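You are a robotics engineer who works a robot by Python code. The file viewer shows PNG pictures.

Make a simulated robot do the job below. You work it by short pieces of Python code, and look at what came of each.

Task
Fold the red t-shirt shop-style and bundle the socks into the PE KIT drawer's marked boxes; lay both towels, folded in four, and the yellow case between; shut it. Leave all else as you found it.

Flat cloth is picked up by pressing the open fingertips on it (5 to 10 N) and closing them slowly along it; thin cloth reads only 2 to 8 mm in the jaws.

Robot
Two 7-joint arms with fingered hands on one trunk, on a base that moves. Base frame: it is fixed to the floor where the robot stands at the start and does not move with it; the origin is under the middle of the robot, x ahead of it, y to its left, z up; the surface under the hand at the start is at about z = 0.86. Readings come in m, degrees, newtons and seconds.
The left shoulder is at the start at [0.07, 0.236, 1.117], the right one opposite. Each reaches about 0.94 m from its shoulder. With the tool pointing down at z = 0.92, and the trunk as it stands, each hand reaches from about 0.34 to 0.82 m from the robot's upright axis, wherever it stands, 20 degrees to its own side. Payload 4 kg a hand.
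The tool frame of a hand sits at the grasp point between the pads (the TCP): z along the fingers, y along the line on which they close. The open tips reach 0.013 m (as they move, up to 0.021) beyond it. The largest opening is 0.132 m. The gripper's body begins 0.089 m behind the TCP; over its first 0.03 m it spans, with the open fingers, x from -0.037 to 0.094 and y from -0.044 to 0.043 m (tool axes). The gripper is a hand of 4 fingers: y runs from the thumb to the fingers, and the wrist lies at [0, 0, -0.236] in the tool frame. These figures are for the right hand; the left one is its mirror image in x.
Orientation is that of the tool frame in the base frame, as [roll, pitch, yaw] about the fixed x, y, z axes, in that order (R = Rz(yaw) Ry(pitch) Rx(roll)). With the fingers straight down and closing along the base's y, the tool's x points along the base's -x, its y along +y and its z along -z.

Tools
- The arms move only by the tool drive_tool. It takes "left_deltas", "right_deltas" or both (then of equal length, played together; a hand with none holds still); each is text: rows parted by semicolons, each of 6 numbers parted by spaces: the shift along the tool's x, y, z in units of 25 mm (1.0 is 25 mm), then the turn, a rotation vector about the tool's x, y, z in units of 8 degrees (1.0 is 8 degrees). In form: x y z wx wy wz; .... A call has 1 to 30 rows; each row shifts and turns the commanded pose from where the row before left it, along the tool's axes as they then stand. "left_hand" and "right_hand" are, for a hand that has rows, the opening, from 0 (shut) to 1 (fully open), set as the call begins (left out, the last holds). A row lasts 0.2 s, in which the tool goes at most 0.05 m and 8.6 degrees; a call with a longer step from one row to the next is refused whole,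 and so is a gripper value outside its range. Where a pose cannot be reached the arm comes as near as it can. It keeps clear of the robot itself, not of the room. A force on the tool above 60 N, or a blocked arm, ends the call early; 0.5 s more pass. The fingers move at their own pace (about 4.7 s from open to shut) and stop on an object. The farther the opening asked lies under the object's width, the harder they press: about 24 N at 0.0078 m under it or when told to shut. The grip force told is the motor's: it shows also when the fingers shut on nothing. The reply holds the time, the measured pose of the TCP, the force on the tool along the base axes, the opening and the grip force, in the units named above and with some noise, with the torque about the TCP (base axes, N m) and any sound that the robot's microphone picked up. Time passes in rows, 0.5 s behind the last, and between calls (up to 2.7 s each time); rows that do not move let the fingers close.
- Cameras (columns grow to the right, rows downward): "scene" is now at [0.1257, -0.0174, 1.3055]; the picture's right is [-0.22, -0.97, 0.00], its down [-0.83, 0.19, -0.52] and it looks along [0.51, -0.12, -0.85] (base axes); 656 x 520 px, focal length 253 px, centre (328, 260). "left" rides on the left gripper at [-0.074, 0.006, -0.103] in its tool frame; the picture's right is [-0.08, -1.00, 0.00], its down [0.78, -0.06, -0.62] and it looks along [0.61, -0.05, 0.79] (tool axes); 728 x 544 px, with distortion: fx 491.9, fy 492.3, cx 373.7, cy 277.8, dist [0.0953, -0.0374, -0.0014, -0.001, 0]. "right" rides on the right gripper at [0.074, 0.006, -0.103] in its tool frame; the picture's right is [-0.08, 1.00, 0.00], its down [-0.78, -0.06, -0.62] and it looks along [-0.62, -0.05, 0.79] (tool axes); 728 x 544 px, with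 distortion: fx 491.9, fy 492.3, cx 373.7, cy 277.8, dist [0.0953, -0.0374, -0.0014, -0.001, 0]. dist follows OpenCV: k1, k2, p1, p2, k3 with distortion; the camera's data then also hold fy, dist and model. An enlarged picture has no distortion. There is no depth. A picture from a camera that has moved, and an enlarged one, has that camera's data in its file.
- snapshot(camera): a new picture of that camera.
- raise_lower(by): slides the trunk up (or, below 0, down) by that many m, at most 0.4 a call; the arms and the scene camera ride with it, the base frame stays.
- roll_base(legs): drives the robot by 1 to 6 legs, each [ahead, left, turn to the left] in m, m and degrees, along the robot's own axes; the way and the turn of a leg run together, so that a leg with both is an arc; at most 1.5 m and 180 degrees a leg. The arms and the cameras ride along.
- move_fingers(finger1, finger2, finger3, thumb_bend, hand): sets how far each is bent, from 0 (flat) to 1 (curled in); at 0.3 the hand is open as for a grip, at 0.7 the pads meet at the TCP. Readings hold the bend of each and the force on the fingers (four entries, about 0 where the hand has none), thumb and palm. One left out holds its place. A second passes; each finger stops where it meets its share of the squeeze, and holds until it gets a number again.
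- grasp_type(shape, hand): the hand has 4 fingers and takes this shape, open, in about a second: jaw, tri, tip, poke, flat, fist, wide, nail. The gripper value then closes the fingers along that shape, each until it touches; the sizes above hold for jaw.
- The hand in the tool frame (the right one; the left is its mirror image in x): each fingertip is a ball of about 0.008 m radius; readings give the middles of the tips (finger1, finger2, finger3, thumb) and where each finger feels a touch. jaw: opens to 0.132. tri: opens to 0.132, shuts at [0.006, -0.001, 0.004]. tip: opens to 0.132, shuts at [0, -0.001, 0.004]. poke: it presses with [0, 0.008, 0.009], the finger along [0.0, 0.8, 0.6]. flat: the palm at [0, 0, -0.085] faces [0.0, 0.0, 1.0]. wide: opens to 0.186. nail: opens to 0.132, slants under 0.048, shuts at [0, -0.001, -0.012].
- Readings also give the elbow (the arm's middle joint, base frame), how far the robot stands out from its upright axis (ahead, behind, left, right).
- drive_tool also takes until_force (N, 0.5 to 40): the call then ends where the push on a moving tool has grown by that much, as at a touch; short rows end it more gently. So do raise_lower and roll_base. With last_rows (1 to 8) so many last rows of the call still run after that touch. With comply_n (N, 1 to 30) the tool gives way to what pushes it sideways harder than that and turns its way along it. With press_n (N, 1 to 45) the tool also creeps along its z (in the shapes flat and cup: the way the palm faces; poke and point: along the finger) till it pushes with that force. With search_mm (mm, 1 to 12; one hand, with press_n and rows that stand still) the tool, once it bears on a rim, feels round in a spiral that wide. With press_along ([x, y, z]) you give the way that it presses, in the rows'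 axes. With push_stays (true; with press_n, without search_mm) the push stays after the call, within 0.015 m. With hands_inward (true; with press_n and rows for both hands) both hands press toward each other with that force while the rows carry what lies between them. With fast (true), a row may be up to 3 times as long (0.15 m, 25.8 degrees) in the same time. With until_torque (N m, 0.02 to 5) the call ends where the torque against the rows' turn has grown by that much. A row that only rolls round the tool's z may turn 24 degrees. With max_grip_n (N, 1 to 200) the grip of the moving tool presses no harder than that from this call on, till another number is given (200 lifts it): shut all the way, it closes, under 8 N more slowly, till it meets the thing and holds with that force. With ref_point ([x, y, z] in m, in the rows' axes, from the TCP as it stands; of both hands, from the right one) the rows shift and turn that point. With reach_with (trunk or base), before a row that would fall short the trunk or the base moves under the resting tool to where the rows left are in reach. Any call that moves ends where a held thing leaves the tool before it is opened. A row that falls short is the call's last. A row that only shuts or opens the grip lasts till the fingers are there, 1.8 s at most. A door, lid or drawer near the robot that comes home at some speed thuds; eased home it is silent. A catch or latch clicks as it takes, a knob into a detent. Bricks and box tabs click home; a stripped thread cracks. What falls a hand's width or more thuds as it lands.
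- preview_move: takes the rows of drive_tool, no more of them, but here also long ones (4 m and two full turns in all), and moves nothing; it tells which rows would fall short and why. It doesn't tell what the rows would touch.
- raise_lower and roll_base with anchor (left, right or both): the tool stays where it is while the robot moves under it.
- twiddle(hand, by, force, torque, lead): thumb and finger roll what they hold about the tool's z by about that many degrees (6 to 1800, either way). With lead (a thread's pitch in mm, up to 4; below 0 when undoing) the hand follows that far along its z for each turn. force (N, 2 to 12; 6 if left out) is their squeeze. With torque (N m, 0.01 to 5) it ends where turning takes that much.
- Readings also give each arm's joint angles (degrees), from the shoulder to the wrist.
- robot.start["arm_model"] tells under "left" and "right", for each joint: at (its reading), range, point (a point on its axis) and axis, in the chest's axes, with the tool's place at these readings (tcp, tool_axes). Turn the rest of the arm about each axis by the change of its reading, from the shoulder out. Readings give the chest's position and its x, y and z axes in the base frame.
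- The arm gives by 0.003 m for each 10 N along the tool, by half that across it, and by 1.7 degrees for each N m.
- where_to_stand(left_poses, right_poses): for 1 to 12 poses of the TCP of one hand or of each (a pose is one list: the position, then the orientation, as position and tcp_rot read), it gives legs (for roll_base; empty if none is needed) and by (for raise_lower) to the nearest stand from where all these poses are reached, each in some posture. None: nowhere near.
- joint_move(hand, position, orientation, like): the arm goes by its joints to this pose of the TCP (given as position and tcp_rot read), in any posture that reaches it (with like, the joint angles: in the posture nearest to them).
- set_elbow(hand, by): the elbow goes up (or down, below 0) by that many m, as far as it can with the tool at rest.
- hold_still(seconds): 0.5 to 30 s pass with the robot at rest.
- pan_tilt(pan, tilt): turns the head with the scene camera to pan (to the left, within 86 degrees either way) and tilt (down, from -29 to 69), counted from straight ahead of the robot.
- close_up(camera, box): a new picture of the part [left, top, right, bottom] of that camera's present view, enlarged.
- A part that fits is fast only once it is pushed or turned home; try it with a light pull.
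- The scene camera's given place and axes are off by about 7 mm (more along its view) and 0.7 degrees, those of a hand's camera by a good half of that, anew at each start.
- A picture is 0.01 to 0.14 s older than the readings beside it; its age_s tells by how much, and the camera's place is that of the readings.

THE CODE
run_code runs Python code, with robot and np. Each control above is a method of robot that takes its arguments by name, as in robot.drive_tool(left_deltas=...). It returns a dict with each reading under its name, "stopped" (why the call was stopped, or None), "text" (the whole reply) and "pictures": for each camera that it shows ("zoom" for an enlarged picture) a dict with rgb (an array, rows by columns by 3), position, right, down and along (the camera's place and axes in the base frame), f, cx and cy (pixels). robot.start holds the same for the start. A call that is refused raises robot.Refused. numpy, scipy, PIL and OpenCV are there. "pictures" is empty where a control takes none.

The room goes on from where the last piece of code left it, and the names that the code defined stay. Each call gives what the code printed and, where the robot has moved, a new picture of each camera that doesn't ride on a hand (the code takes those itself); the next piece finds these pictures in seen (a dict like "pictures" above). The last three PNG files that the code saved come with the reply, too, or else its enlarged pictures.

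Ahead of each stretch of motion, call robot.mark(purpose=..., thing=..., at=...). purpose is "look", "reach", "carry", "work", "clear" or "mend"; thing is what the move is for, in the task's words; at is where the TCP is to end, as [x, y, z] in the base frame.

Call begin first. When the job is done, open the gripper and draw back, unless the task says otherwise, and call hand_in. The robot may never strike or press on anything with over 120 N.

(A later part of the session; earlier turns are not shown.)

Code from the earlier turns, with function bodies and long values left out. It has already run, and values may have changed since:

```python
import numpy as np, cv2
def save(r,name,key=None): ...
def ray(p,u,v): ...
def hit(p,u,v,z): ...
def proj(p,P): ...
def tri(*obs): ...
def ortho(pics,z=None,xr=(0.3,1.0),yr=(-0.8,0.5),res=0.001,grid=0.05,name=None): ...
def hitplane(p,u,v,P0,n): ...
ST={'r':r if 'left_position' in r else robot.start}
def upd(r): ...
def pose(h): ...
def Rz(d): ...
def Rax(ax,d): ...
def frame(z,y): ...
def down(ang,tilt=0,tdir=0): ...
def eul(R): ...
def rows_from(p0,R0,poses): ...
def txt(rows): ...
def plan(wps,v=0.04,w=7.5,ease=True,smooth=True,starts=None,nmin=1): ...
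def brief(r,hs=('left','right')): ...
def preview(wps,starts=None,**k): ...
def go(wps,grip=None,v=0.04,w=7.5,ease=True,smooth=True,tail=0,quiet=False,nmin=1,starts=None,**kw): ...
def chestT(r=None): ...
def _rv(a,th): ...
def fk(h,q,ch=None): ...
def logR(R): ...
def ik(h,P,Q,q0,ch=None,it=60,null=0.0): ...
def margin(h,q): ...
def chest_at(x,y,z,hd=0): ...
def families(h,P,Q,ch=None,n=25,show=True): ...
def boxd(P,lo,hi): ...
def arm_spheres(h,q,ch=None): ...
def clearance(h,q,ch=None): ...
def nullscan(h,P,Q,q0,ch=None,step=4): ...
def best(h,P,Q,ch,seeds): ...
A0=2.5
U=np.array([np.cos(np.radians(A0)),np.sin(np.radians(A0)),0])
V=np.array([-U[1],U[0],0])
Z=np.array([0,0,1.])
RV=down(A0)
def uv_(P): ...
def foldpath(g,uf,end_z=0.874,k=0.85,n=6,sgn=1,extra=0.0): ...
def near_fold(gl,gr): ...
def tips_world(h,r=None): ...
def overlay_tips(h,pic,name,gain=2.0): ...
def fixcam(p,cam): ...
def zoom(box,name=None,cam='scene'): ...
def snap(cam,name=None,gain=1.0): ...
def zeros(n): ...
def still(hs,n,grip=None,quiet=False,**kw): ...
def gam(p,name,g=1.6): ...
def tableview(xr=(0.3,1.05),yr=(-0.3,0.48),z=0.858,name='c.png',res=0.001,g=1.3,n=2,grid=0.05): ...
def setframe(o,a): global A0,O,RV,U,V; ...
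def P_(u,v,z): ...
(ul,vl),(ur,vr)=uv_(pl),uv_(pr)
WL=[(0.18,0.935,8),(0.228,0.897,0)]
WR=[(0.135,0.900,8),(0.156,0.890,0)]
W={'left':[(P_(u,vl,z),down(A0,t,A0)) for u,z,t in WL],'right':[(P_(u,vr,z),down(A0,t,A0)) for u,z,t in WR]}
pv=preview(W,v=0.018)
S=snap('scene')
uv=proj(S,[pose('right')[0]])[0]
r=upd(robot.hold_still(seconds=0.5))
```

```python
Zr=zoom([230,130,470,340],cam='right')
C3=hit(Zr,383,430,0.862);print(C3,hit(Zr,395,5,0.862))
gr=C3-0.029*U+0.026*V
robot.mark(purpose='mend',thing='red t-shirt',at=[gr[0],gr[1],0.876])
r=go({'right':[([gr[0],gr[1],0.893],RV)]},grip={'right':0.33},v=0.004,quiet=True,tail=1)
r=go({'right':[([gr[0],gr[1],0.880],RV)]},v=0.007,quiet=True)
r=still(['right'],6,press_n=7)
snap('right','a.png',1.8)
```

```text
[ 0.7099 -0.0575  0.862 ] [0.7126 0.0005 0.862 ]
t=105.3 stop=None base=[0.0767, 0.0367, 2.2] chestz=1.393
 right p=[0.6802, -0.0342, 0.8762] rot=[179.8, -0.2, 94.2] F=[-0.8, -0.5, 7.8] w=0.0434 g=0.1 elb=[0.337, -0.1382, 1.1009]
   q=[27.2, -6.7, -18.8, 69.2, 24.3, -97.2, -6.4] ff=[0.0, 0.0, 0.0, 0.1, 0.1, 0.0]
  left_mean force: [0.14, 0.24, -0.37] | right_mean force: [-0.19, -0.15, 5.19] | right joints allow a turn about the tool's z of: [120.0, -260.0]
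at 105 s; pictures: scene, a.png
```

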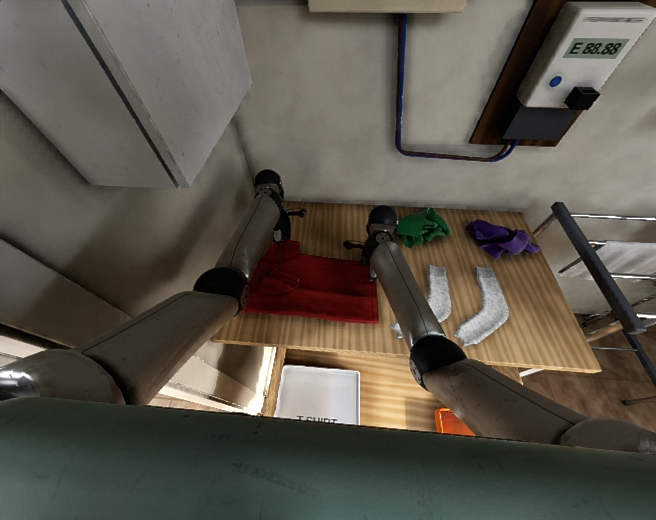

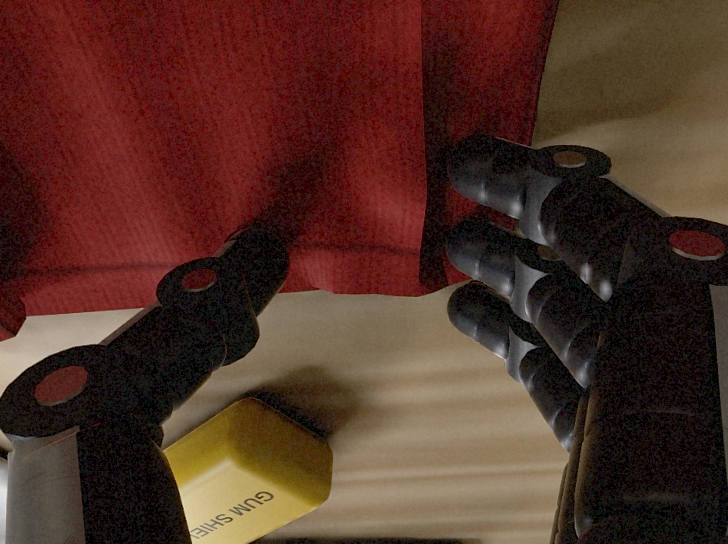

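```python
pr,_=pose('right');g2=pr+0.011*U+0.004*V
r=go({'right':[(pr+0.008*Z,RV),(g2+0.008*Z,RV),(g2+0.002*Z,RV)]},grip={'right':0.28},v=0.006,quiet=True)
r=still(['right'],5,press_n=7,quiet=True)
snap('right','a.png',1.8)
r=still(['right'],7,grip=0,press_n=7);print(r['right_fingertips'])
snap('right','b.png',1.8);gam(zoom([230,130,470,340],cam='right'),'c.png',2.3)
```

```text
t=110.0 stop=None base=[0.0767, 0.0367, 2.2] chestz=1.393
 right p=[0.69, -0.0286, 0.8751] rot=[-179.9, 0.2, 94.7] F=[-2.0, 0.0, 9.4] w=0.0042 g=24.0 elb=[0.3482, -0.132, 1.1101]
   q=[29.5, -7.7, -18.5, 65.2, 23.5, -96.0, -6.2] ff=[0.0, 0.0, 0.1, 0.0, 0.1, 0.0]
  left_mean force: [-0.13, 0.16, -0.4] | right_mean force: [-1.13, -0.18, 7.21] | right joints allow a turn about the tool's z of: [100.0, -330.0]
[[0.0223, 0.0, 0.0013], [0.0008, 0.0114, 0.0047], [-0.0234, -0.0011, 0.0005], [-0.0003, -0.0036, -0.0006]]
at 110 s; pictures: scene, a.png, b.png, c.png
```

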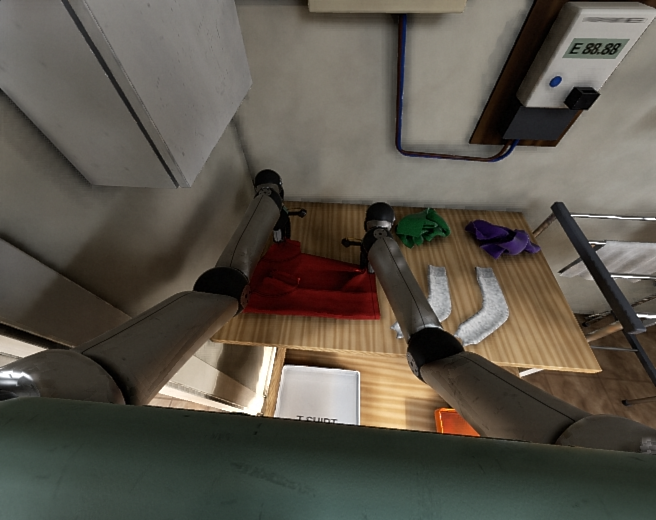

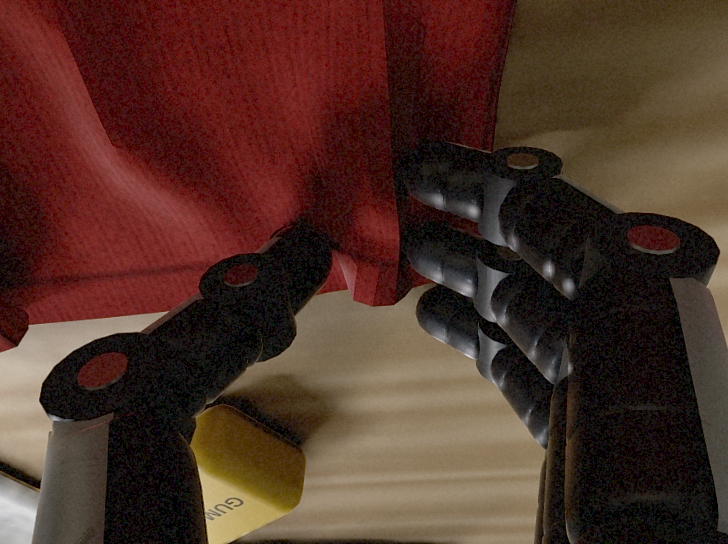

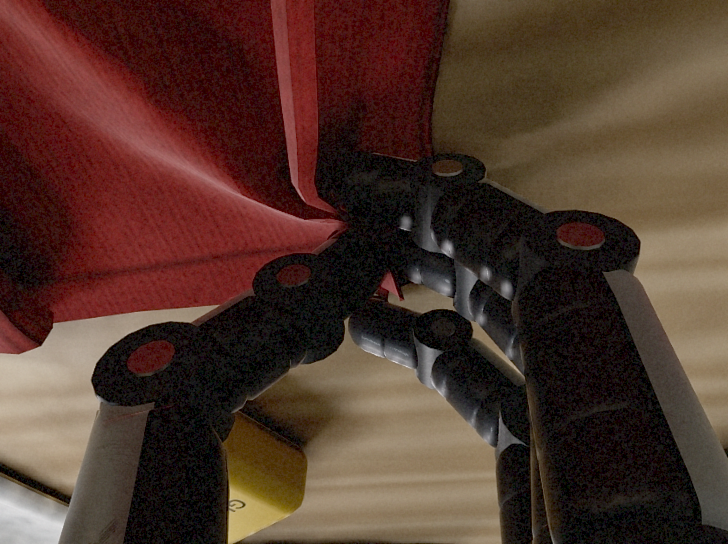

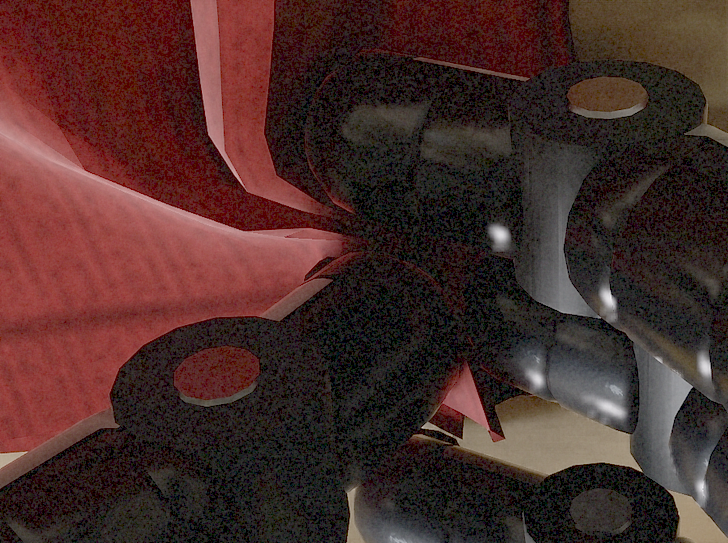

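```python
_=tableview(xr=(0.4,0.85),yr=(-0.15,0.45),res=0.0006)
```

```text
at 110 s; pictures: c.png
```

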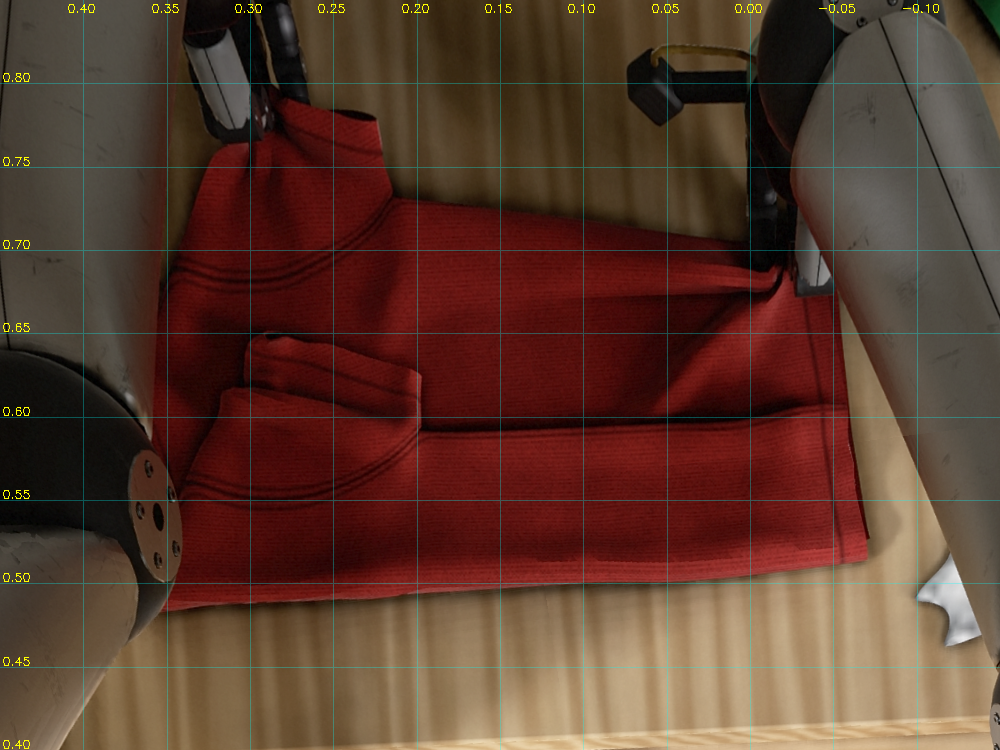

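```python
pl,_=pose('left');pr,_=pose('right')
def along(p,x,z):q=p+U*(x-p[0])/U[0];q[2]=z;return q
WL=[(0.755,0.922,4),(0.725,0.948,11),(0.68,0.956,17),(0.635,0.944,22),(0.597,0.920,25),(0.575,0.897,25)]
WR=[(0.693,0.888,3),(0.688,0.898,9),(0.675,0.905,15),(0.658,0.904,20),(0.643,0.898,24),(0.632,0.890,25)]
W={'left':[(along(pl,x,z),down(A0,t,A0)) for x,z,t in WL],'right':[(along(pr,x,z),down(A0,t,A0)) for x,z,t in WR]}
robot.mark(purpose='work',thing='red t-shirt',at=W['left'][-1][0].tolist())
r=go(W,v=0.016)
snap('left','a.png');snap('right','b.png',1.6);_=tableview(xr=(0.4,0.85),yr=(-0.15,0.45),res=0.0006)
```

```text
t=113.9 stop=None base=[0.0767, 0.0367, 2.2] chestz=1.393
 left p=[0.5751, 0.2616, 0.8969] rot=[155.1, -0.1, 94.6] F=[-0.1, 2.1, -0.4] w=0.0000 g=24.1 elb=[0.1289, 0.3031, 1.0462]
   q=[-6.3, 5.9, -14.2, 113.2, 23.4, -81.1, -5.8] ff=[0.0, 0.0, 0.0, 0.0, 0.1, 0.0]
 right p=[0.6315, -0.0338, 0.8864] rot=[155.5, -0.2, 94.5] F=[0.6, 0.2, 0.3] w=0.0000 g=24.1 elb=[0.2211, -0.1989, 1.0509]
   q=[6.4, 3.7, -30.7, 99.4, 30.3, -79.8, -1.6] ff=[0.1, 0.0, 0.0, 0.1, 0.2, 0.0]
  left joints allow a turn about the tool's z of: [300.0, -100.0] | right joints allow a turn about the tool's z of: [60.0, -340.0]
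at 114 s; pictures: scene, a.png, b.png, c.png
```

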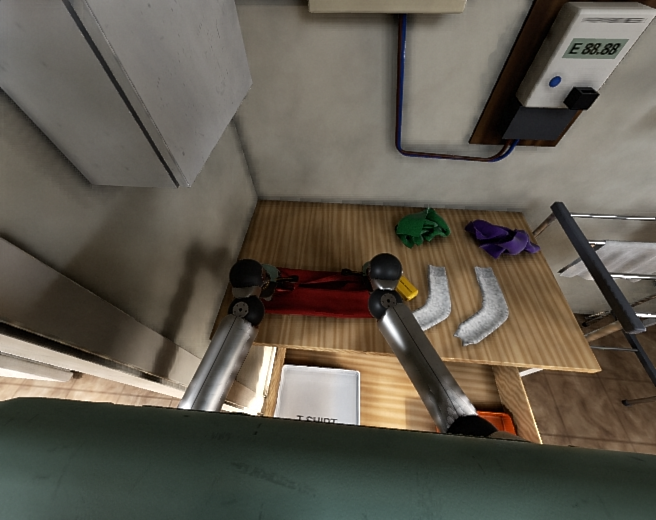

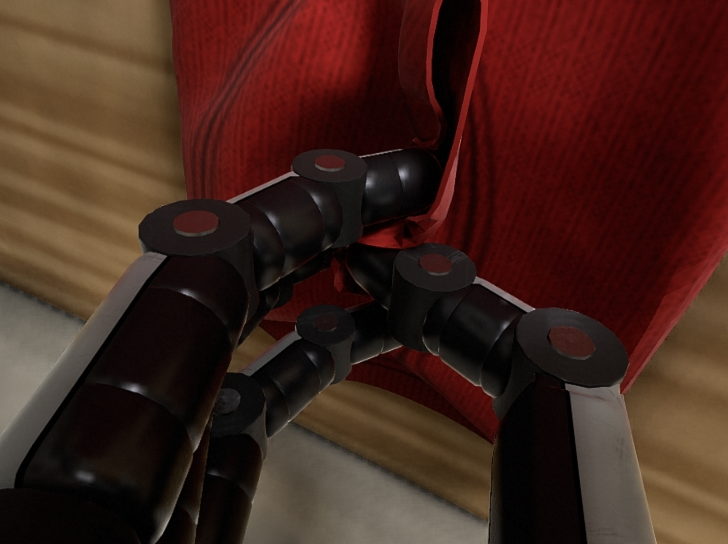

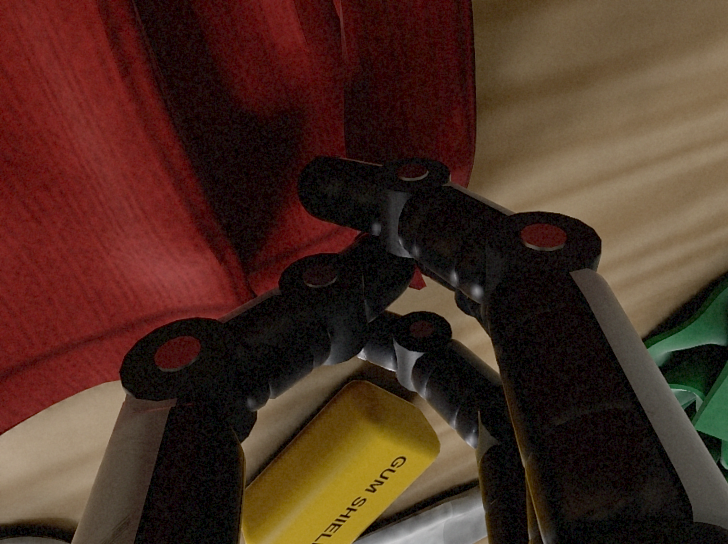

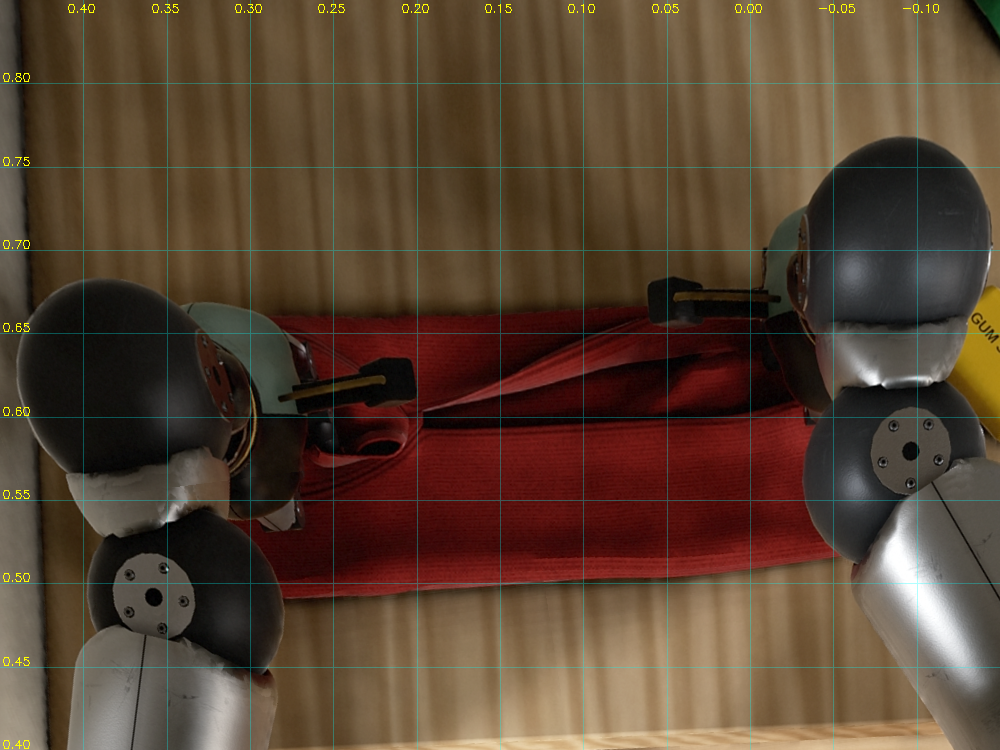

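```python
pl,_=pose('left');pr,_=pose('right')
W={'left':[(along(pl,0.566,0.897),down(A0,12,A0))],'right':[(along(pr,0.617,0.892),down(A0,20,A0))]}
r=go(W,v=0.008,w=4,quiet=True)
robot.mark(purpose='clear',thing='red t-shirt',at=along(pl,0.50,0.93).tolist())
r=still(['left','right'],1,grip={'left':0.22,'right':0.2},quiet=True)
W={'left':[(along(pl,0.52,0.899),down(A0,5,A0)),(along(pl,0.495,0.93),down(A0,12,A0))],'right':[(along(pr,0.615,0.905),down(A0,14,A0)),(along(pr,0.63,0.925),down(A0,10,A0))]}
r=go(W,v=0.014)
snap('left','a.png');snap('right','b.png',1.8);_=tableview(xr=(0.4,0.85),yr=(-0.15,0.45),res=0.0006)
```

```text
t=118.3 stop=None base=[0.0767, 0.0367, 2.2] chestz=1.393
 left p=[0.4946, 0.2551, 0.9289] rot=[167.9, 0.0, 94.7] F=[-0.1, 1.4, -0.2] w=0.0296 g=0.0 elb=[0.1189, 0.346, 1.052]
   q=[-7.7, 13.4, -18.9, 124.2, 24.2, -102.2, 1.1] ff=[0.1, 0.1, 0.0, 0.1, 0.1, 0.1]
 right p=[0.6298, -0.0335, 0.9251] rot=[169.7, 0.3, 94.7] F=[0.1, 0.1, 0.0] w=0.0260 g=0.0 elb=[0.2811, -0.19, 1.0679]
   q=[16.8, 2.5, -30.1, 95.8, 29.3, -101.4, -1.6] ff=[0.0, 0.1, 0.1, 0.0, 0.0, 0.0]
  left joints allow a turn about the tool's z of: [190.0, -190.0] | right joints allow a turn about the tool's z of: [200.0, -170.0]
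at 118 s; pictures: scene, a.png, b.png, c.png
```

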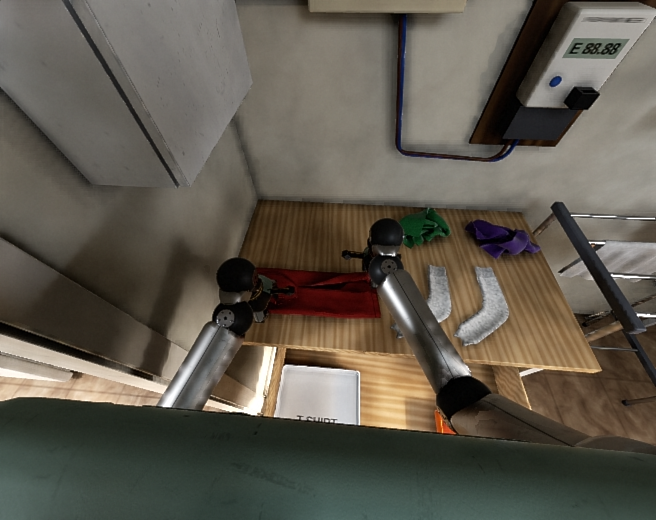

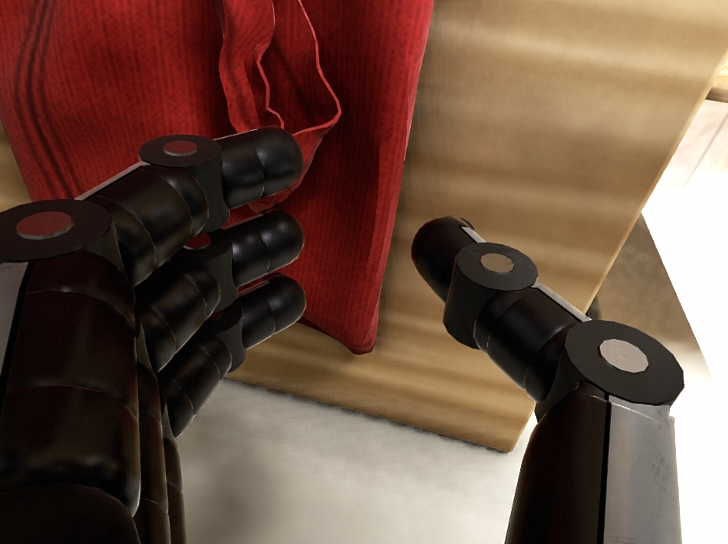

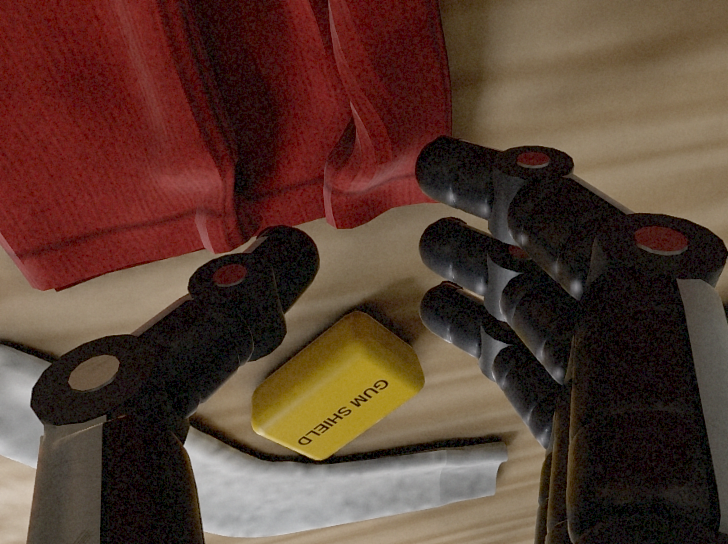

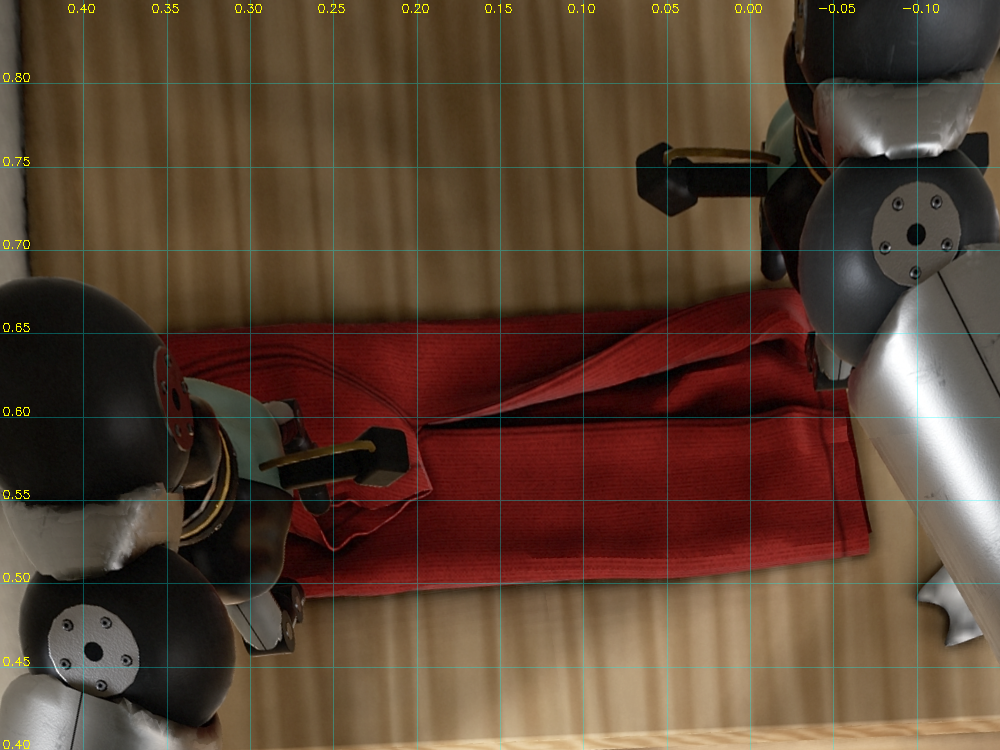

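```python
Ra=snap('right')
Zr=zoom([180,0,500,260],cam='right');gam(Zr,'a.png',2.2)
S=snap('scene');uv=proj(S,[[0.63,0.02,0.87]])[0]
Zs=zoom([uv[0]-50,uv[1]-35,uv[0]+50,uv[1]+44]);gam(Zs,'b.png',1.8)
La=snap('left');Zl=zoom([100,0,480,300],cam='left');gam(Zl,'c.png',1.3)
```

```text
at 118 s; pictures: a.png, b.png, c.png
```

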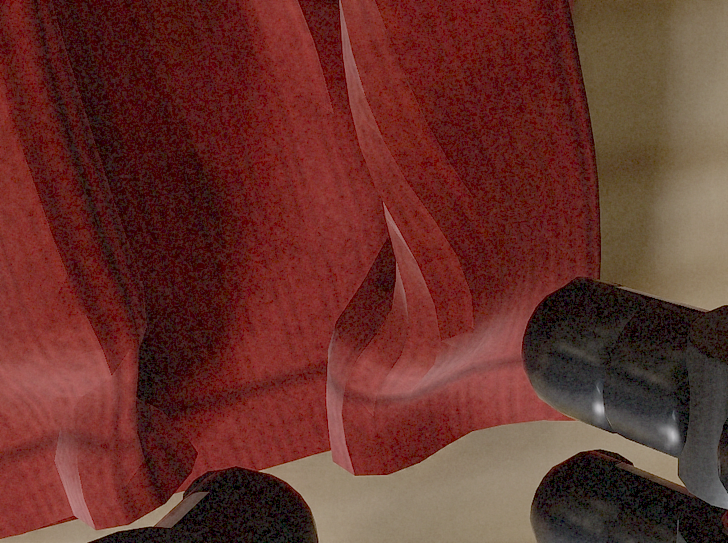

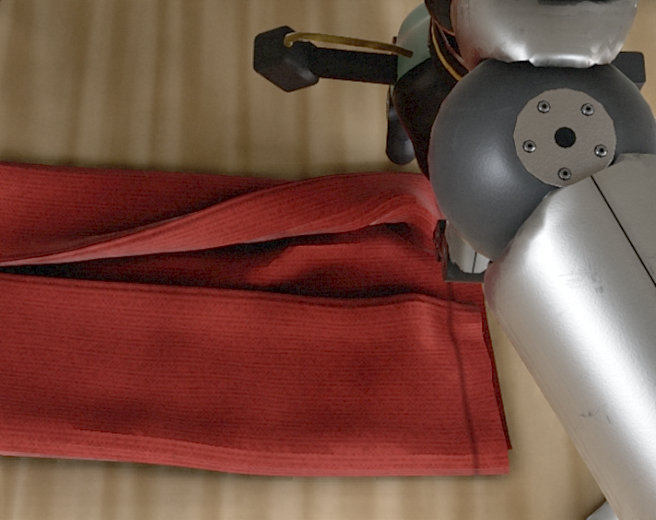

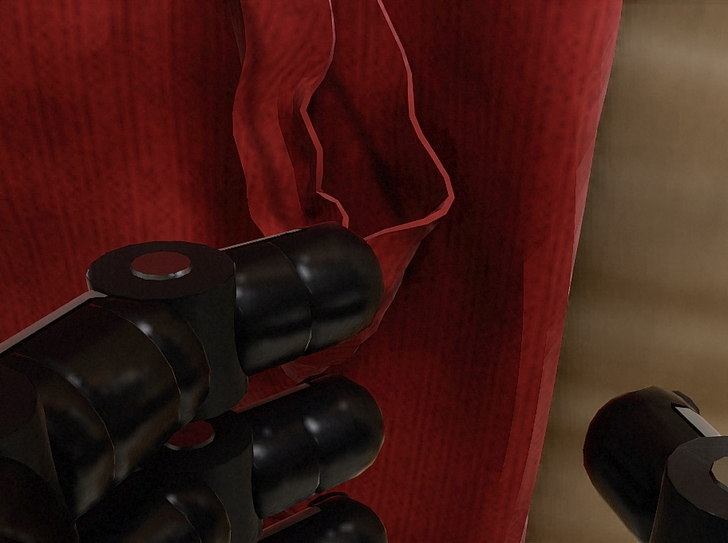

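```python
robot.mark(purpose='work',thing='red t-shirt',at=[0.612,-0.012,0.886])
W={'right':[([0.685,-0.008,0.922],down(A0,5,A0)),([0.688,-0.006,0.889],RV),([0.655,-0.009,0.886],RV),([0.612,-0.012,0.885],RV)]}
r=go(W,grip={'right':0.05},v=0.014)
snap('right','a.png',1.8)
robot.mark(purpose='clear',thing='red t-shirt',at=[0.58,-0.2,0.96])
r=go({'right':[([0.607,-0.02,0.925],down(A0,8,A0)),([0.56,-0.2,0.97],down(A0,22,A0))]},v=0.035)
_=tableview(xr=(0.4,0.85),yr=(-0.15,0.45),res=0.0006)
```

```text
t=121.5 stop=None base=[0.0767, 0.0367, 2.2] chestz=1.393
 right p=[0.6115, -0.0115, 0.8855] rot=[-179.8, -0.2, 94.2] F=[0.6, -0.2, -0.2] w=0.0057 g=0.2 elb=[0.291, -0.1579, 1.074]
   q=[18.7, -2.9, -27.9, 84.6, 27.5, -104.0, -1.4] ff=[0.0, 0.1, 0.0, 0.0, 0.1, 0.1]
  right joints allow a turn about the tool's z of: [210.0, -110.0]
t=123.7 stop=None base=[0.0767, 0.0367, 2.2] chestz=1.393
 right p=[0.5595, -0.2012, 0.9698] rot=[158.4, -0.1, 94.6] F=[0.3, 0.3, 0.2] w=0.0057 g=0.1 elb=[0.1539, -0.2431, 1.0481]
   q=[-5.6, 8.6, -7.8, 125.6, 34.7, -98.6, -25.7] ff=[0.0, 0.0, 0.0, 0.0, 0.0, 0.0]
  right joints allow a turn about the tool's z of: [210.0, -170.0]
at 124 s; pictures: scene, a.png, c.png
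```

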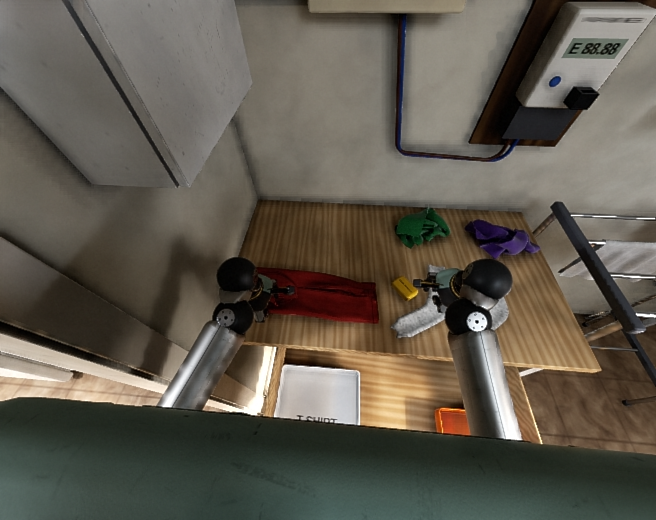

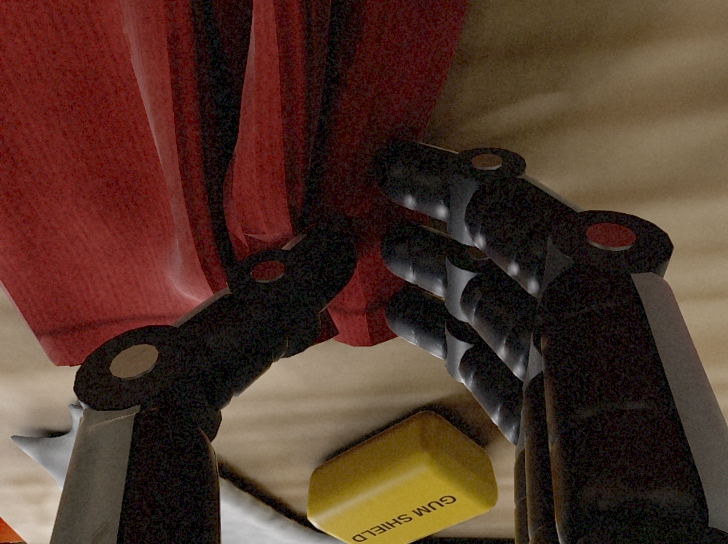

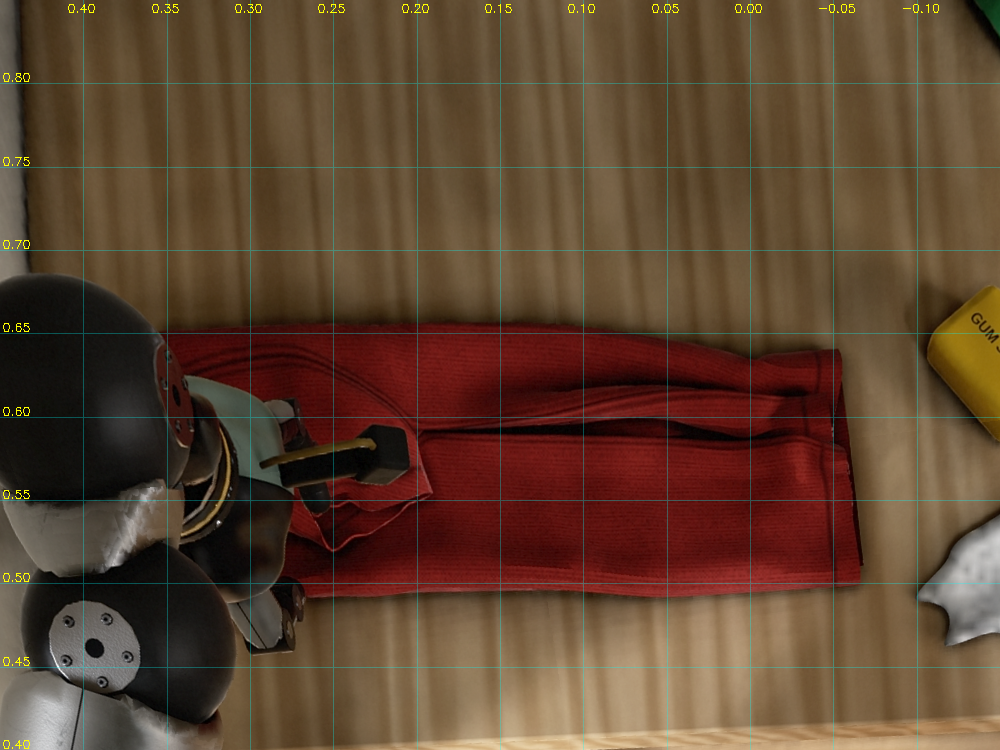

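```python
setframe((0.57,-0.06),1.0)
RVy=down(91)
robot.mark(purpose='reach',thing='red t-shirt',at=[0.577,-0.04,0.878])
r=upd(robot.roll_base(legs=[[-0.03,-0.13,-2]]));brief(r)
W={'left':[([0.577,-0.04,0.915],RVy)]}
pv=preview({'left':W['left']+[([0.577,-0.04,0.877],RVy),([0.575,0.05,1.02],down(91,22,0)),([0.575,0.16,1.05],down(91,22,0)),([0.575,0.345,0.9],RVy)]})
```

```text
t=125.5 stop=None base=[0.0498, -0.0937, 0.3] chestz=1.393
 left p=[0.4732, 0.1086, 0.9295] rot=[167.9, 0.1, 92.6] F=[-0.1, 1.3, -0.2] w=0.0296 g=0.1 elb=[0.1008, 0.2119, 1.052]
   q=[-7.7, 13.0, -18.5, 124.1, 24.3, -102.2, 0.5] ff=[0.0, 0.0, 0.1, 0.1, 0.1, 0.0]
 right p=[0.5223, -0.3491, 0.9691] rot=[158.0, 0.0, 92.6] F=[0.5, 0.2, 0.0] w=0.0057 g=0.1 elb=[0.1139, -0.3739, 1.048]
   q=[-5.9, 8.4, -7.8, 125.6, 34.8, -97.9, -25.9] ff=[0.0, 0.0, 0.1, 0.0, 0.0, 0.0]
28 rows: every row is in reach
left fingertips at the last pose, as now bent (base frame): [[0.598, 0.37, 0.894], [0.575, 0.369, 0.894], [0.552, 0.368, 0.894], [0.575, 0.321, 0.895]]
at 125 s; pictures: scene
```

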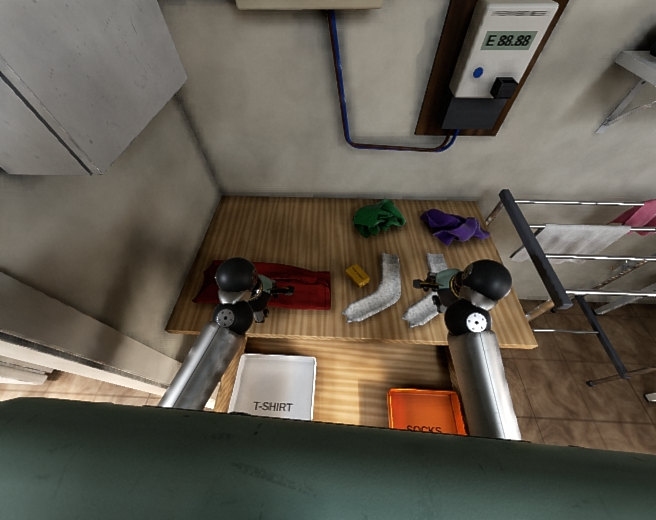

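```python
r=go(W,grip={'left':0.3},v=0.03)
L5=snap('left','a.png');_=tableview(xr=(0.4,0.85),yr=(-0.15,0.45),res=0.0006)
```

```text
t=128.6 stop=None base=[0.0498, -0.0936, 0.3] chestz=1.393
 left p=[0.5776, -0.0388, 0.9153] rot=[180.0, 0.1, -179.1] F=[0.0, 0.6, -0.1] w=0.0393 g=0.0 elb=[0.282, 0.1241, 1.0861]
   q=[24.1, -0.1, -38.6, 85.4, 46.1, -110.4, 82.7] ff=[0.0, 0.0, 0.0, 0.0, 0.0, 0.1]
  left joints allow a turn about the tool's z of: [130.0, -100.0]
at 129 s; pictures: scene, a.png, c.png
```

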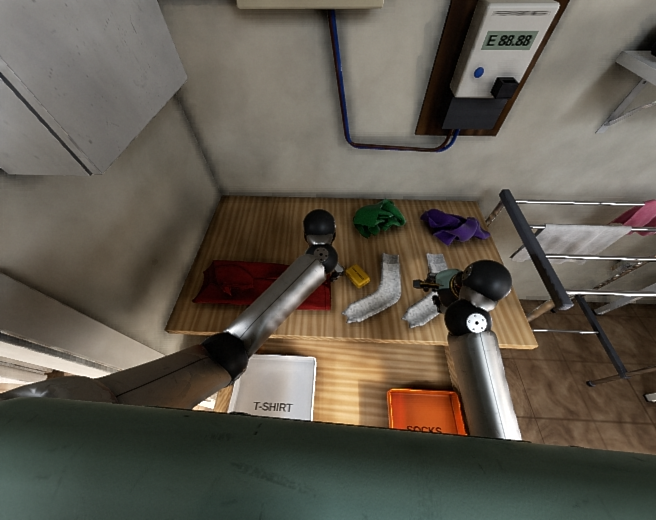

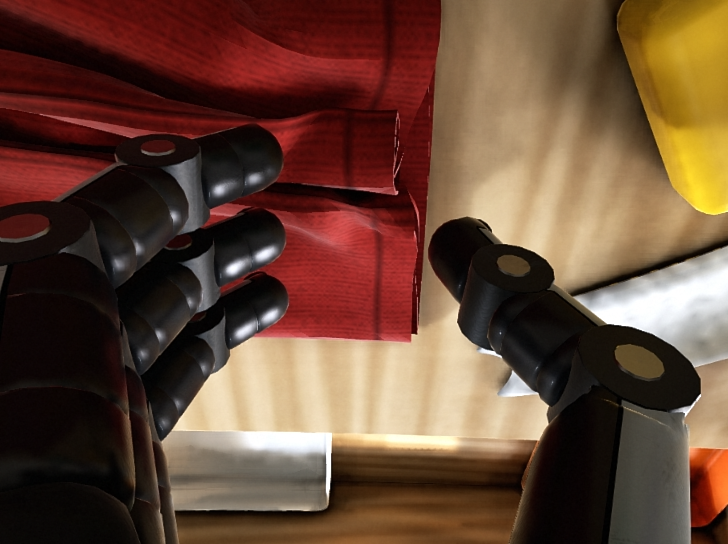

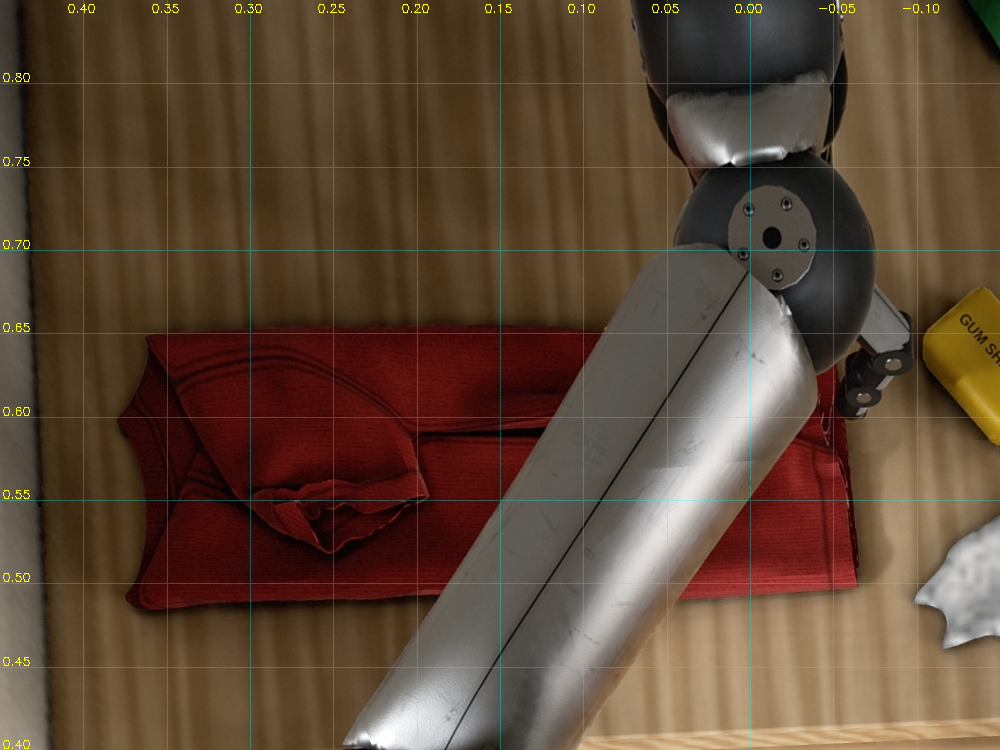

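```python
print([hit(L5,u,v,z) for u,v,z in [(427,190,0.861),(419,333,0.861),(436,75,0.862),(396,193,0.872),(410,197,0.872)]])
e=hit(L5,427,190,0.861)
Rg=down(92,7,92);gl=np.array([0.573,e[1]+0.020,0.884])
r=go({'left':[(gl,Rg)]},v=0.012,quiet=True)
r=still(['left'],7,press_n=8)
print(tips_world('left'))
snap('left','a.png')
```

```text
[array([ 0.5697, -0.0633,  0.861 ]), array([ 0.4996, -0.0711,  0.861 ]), array([ 0.6083, -0.0596,  0.862 ]), array([ 0.5734, -0.0514,  0.872 ]), array([ 0.5723, -0.0562,  0.872 ])]
t=131.4 stop=None base=[0.0498, -0.0937, 0.3] chestz=1.393
 left p=[0.5726, -0.0435, 0.8753] rot=[173.7, -0.1, -178.0] F=[-1.1, -0.5, 8.3] w=0.0400 g=0.1 elb=[0.284, 0.1129, 1.088]
   q=[24.9, -1.6, -43.5, 77.1, 45.9, -105.7, 87.2] ff=[0.0, 0.0, 0.1, 0.0, 7.4, 0.0]
  left_mean force: [-0.48, -0.09, 4.68] | left_touch: [-, -, -, [0.0016, -0.0322, 0.0139]] | right_mean force: [0.35, 0.05, -0.03] | left joints allow a turn about the tool's z of: [190.0, -110.0]
[[ 0.5948 -0.0139  0.8734]
 [ 0.5716 -0.0145  0.8734]
 [ 0.5484 -0.0154  0.8738]
 [ 0.5733 -0.0724  0.8688]]
at 132 s; pictures: scene, a.png
```

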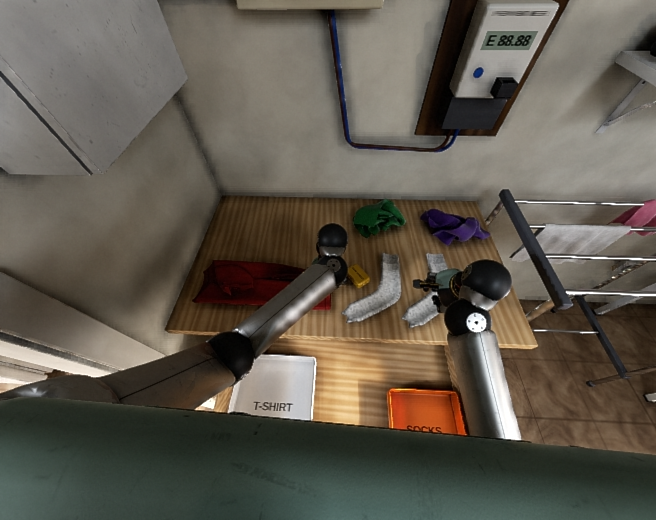

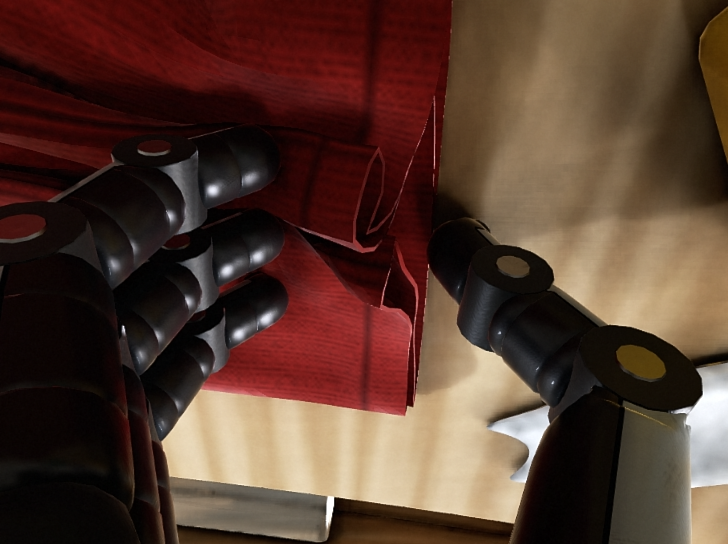

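```python
r=still(['left'],7,grip=0,press_n=8);print(r['left_fingertips'])
snap('left','a.png')
pl,_=pose('left')
robot.mark(purpose='work',thing='red t-shirt',at=[0.573,0.34,0.9])
r=go({'left':[(pl+[0,0.004,0.04],down(92,8,20))]},v=0.012)
snap('left','b.png')
S=snap('scene');uv=proj(S,[pose('left')[0]])[0]
Rs=snap('right','c.png',1.6)
```

```text
t=136.1 stop=None base=[0.0498, -0.0936, 0.3] chestz=1.393
 left p=[0.5736, -0.043, 0.8745] rot=[173.2, 0.3, -177.9] F=[0.5, 0.8, 8.6] w=0.0000 g=24.6 elb=[0.2848, 0.1129, 1.089]
   q=[25.1, -1.4, -44.2, 77.0, 46.0, -105.5, 87.7] ff=[0.0, 0.0, 0.0, 0.0, 0.0, 0.1]
  left_mean force: [0.39, 0.81, 8.03] | right_mean force: [0.37, -0.06, -0.05] | left joints allow a turn about the tool's z of: [190.0, -110.0]
[[-0.0228, 0.0009, 0.0032], [-0.001, 0.0084, 0.0063], [0.0228, -0.0089, -0.0004], [0.0003, -0.011, 0.0034]]
t=137.6 stop=None base=[0.0498, -0.0936, 0.3] chestz=1.393
 left p=[0.5727, -0.0381, 0.9112] rot=[177.4, 7.1, -178.0] F=[0.0, 1.2, -0.9] w=0.0000 g=24.0 elb=[0.2721, 0.1451, 1.0799]
   q=[22.6, 4.0, -45.8, 90.5, 48.5, -105.8, 88.3] ff=[0.0, 0.0, 0.0, 0.0, 0.0, 0.0]
  left joints allow a turn about the tool's z of: [210.0, -100.0]
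at 138 s; pictures: scene, a.png, b.png, c.png
```

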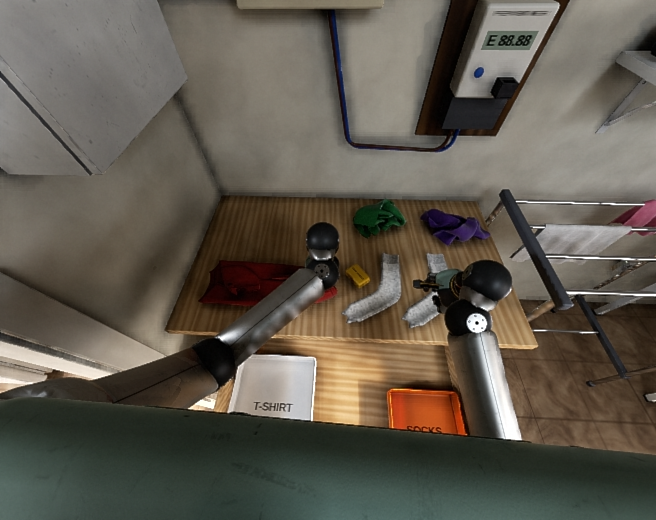

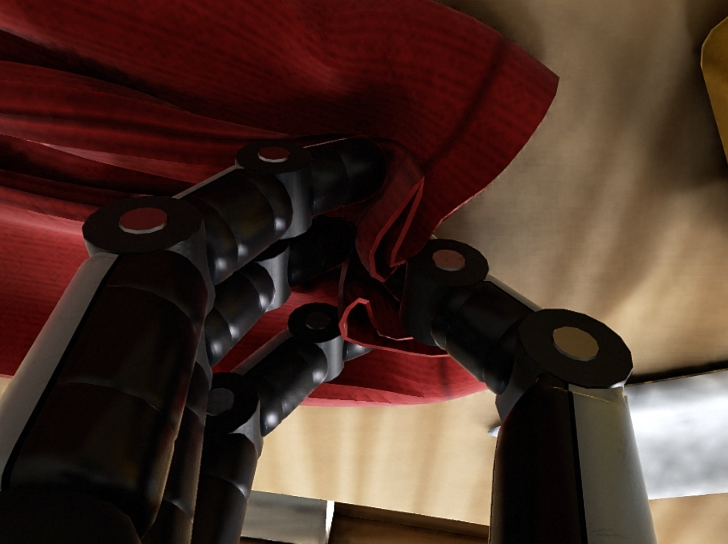

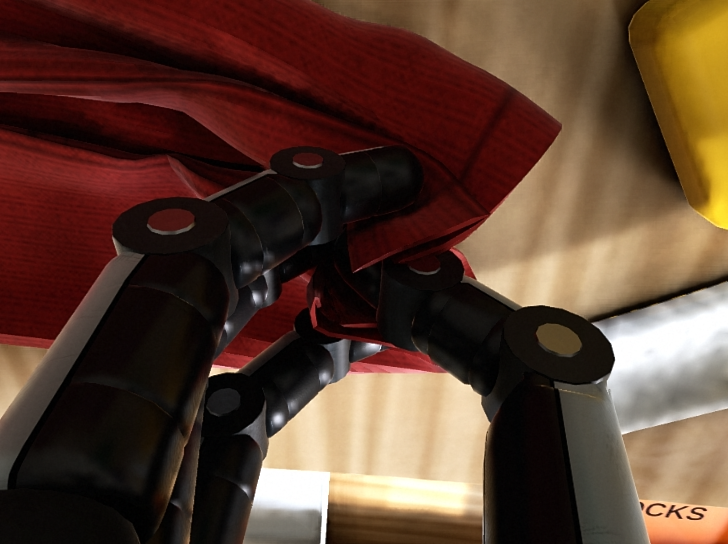

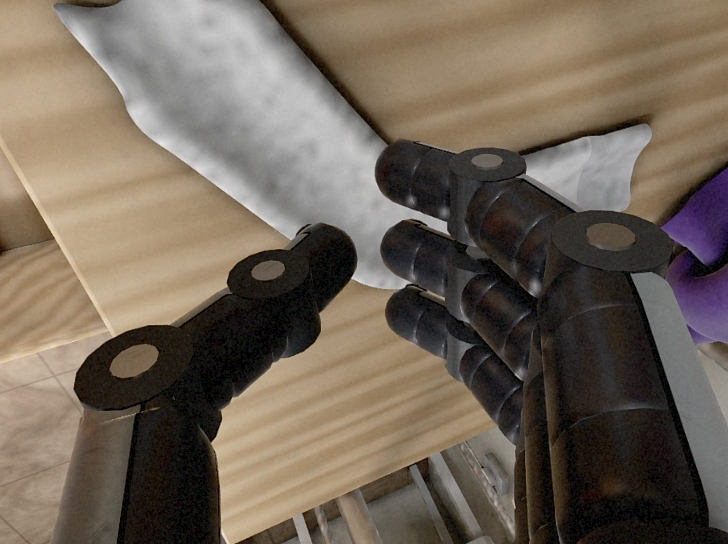

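```python
gam(zoom([uv[0]-45,uv[1]-35,uv[0]+45,uv[1]+36]),'a.png',1.6)
gam(zoom([280,150,560,400],cam='left'),'b.png',1.6)
_=tableview(xr=(0.4,0.85),yr=(-0.15,0.45),res=0.0006)
```

```text
at 138 s; pictures: a.png, b.png, c.png
```

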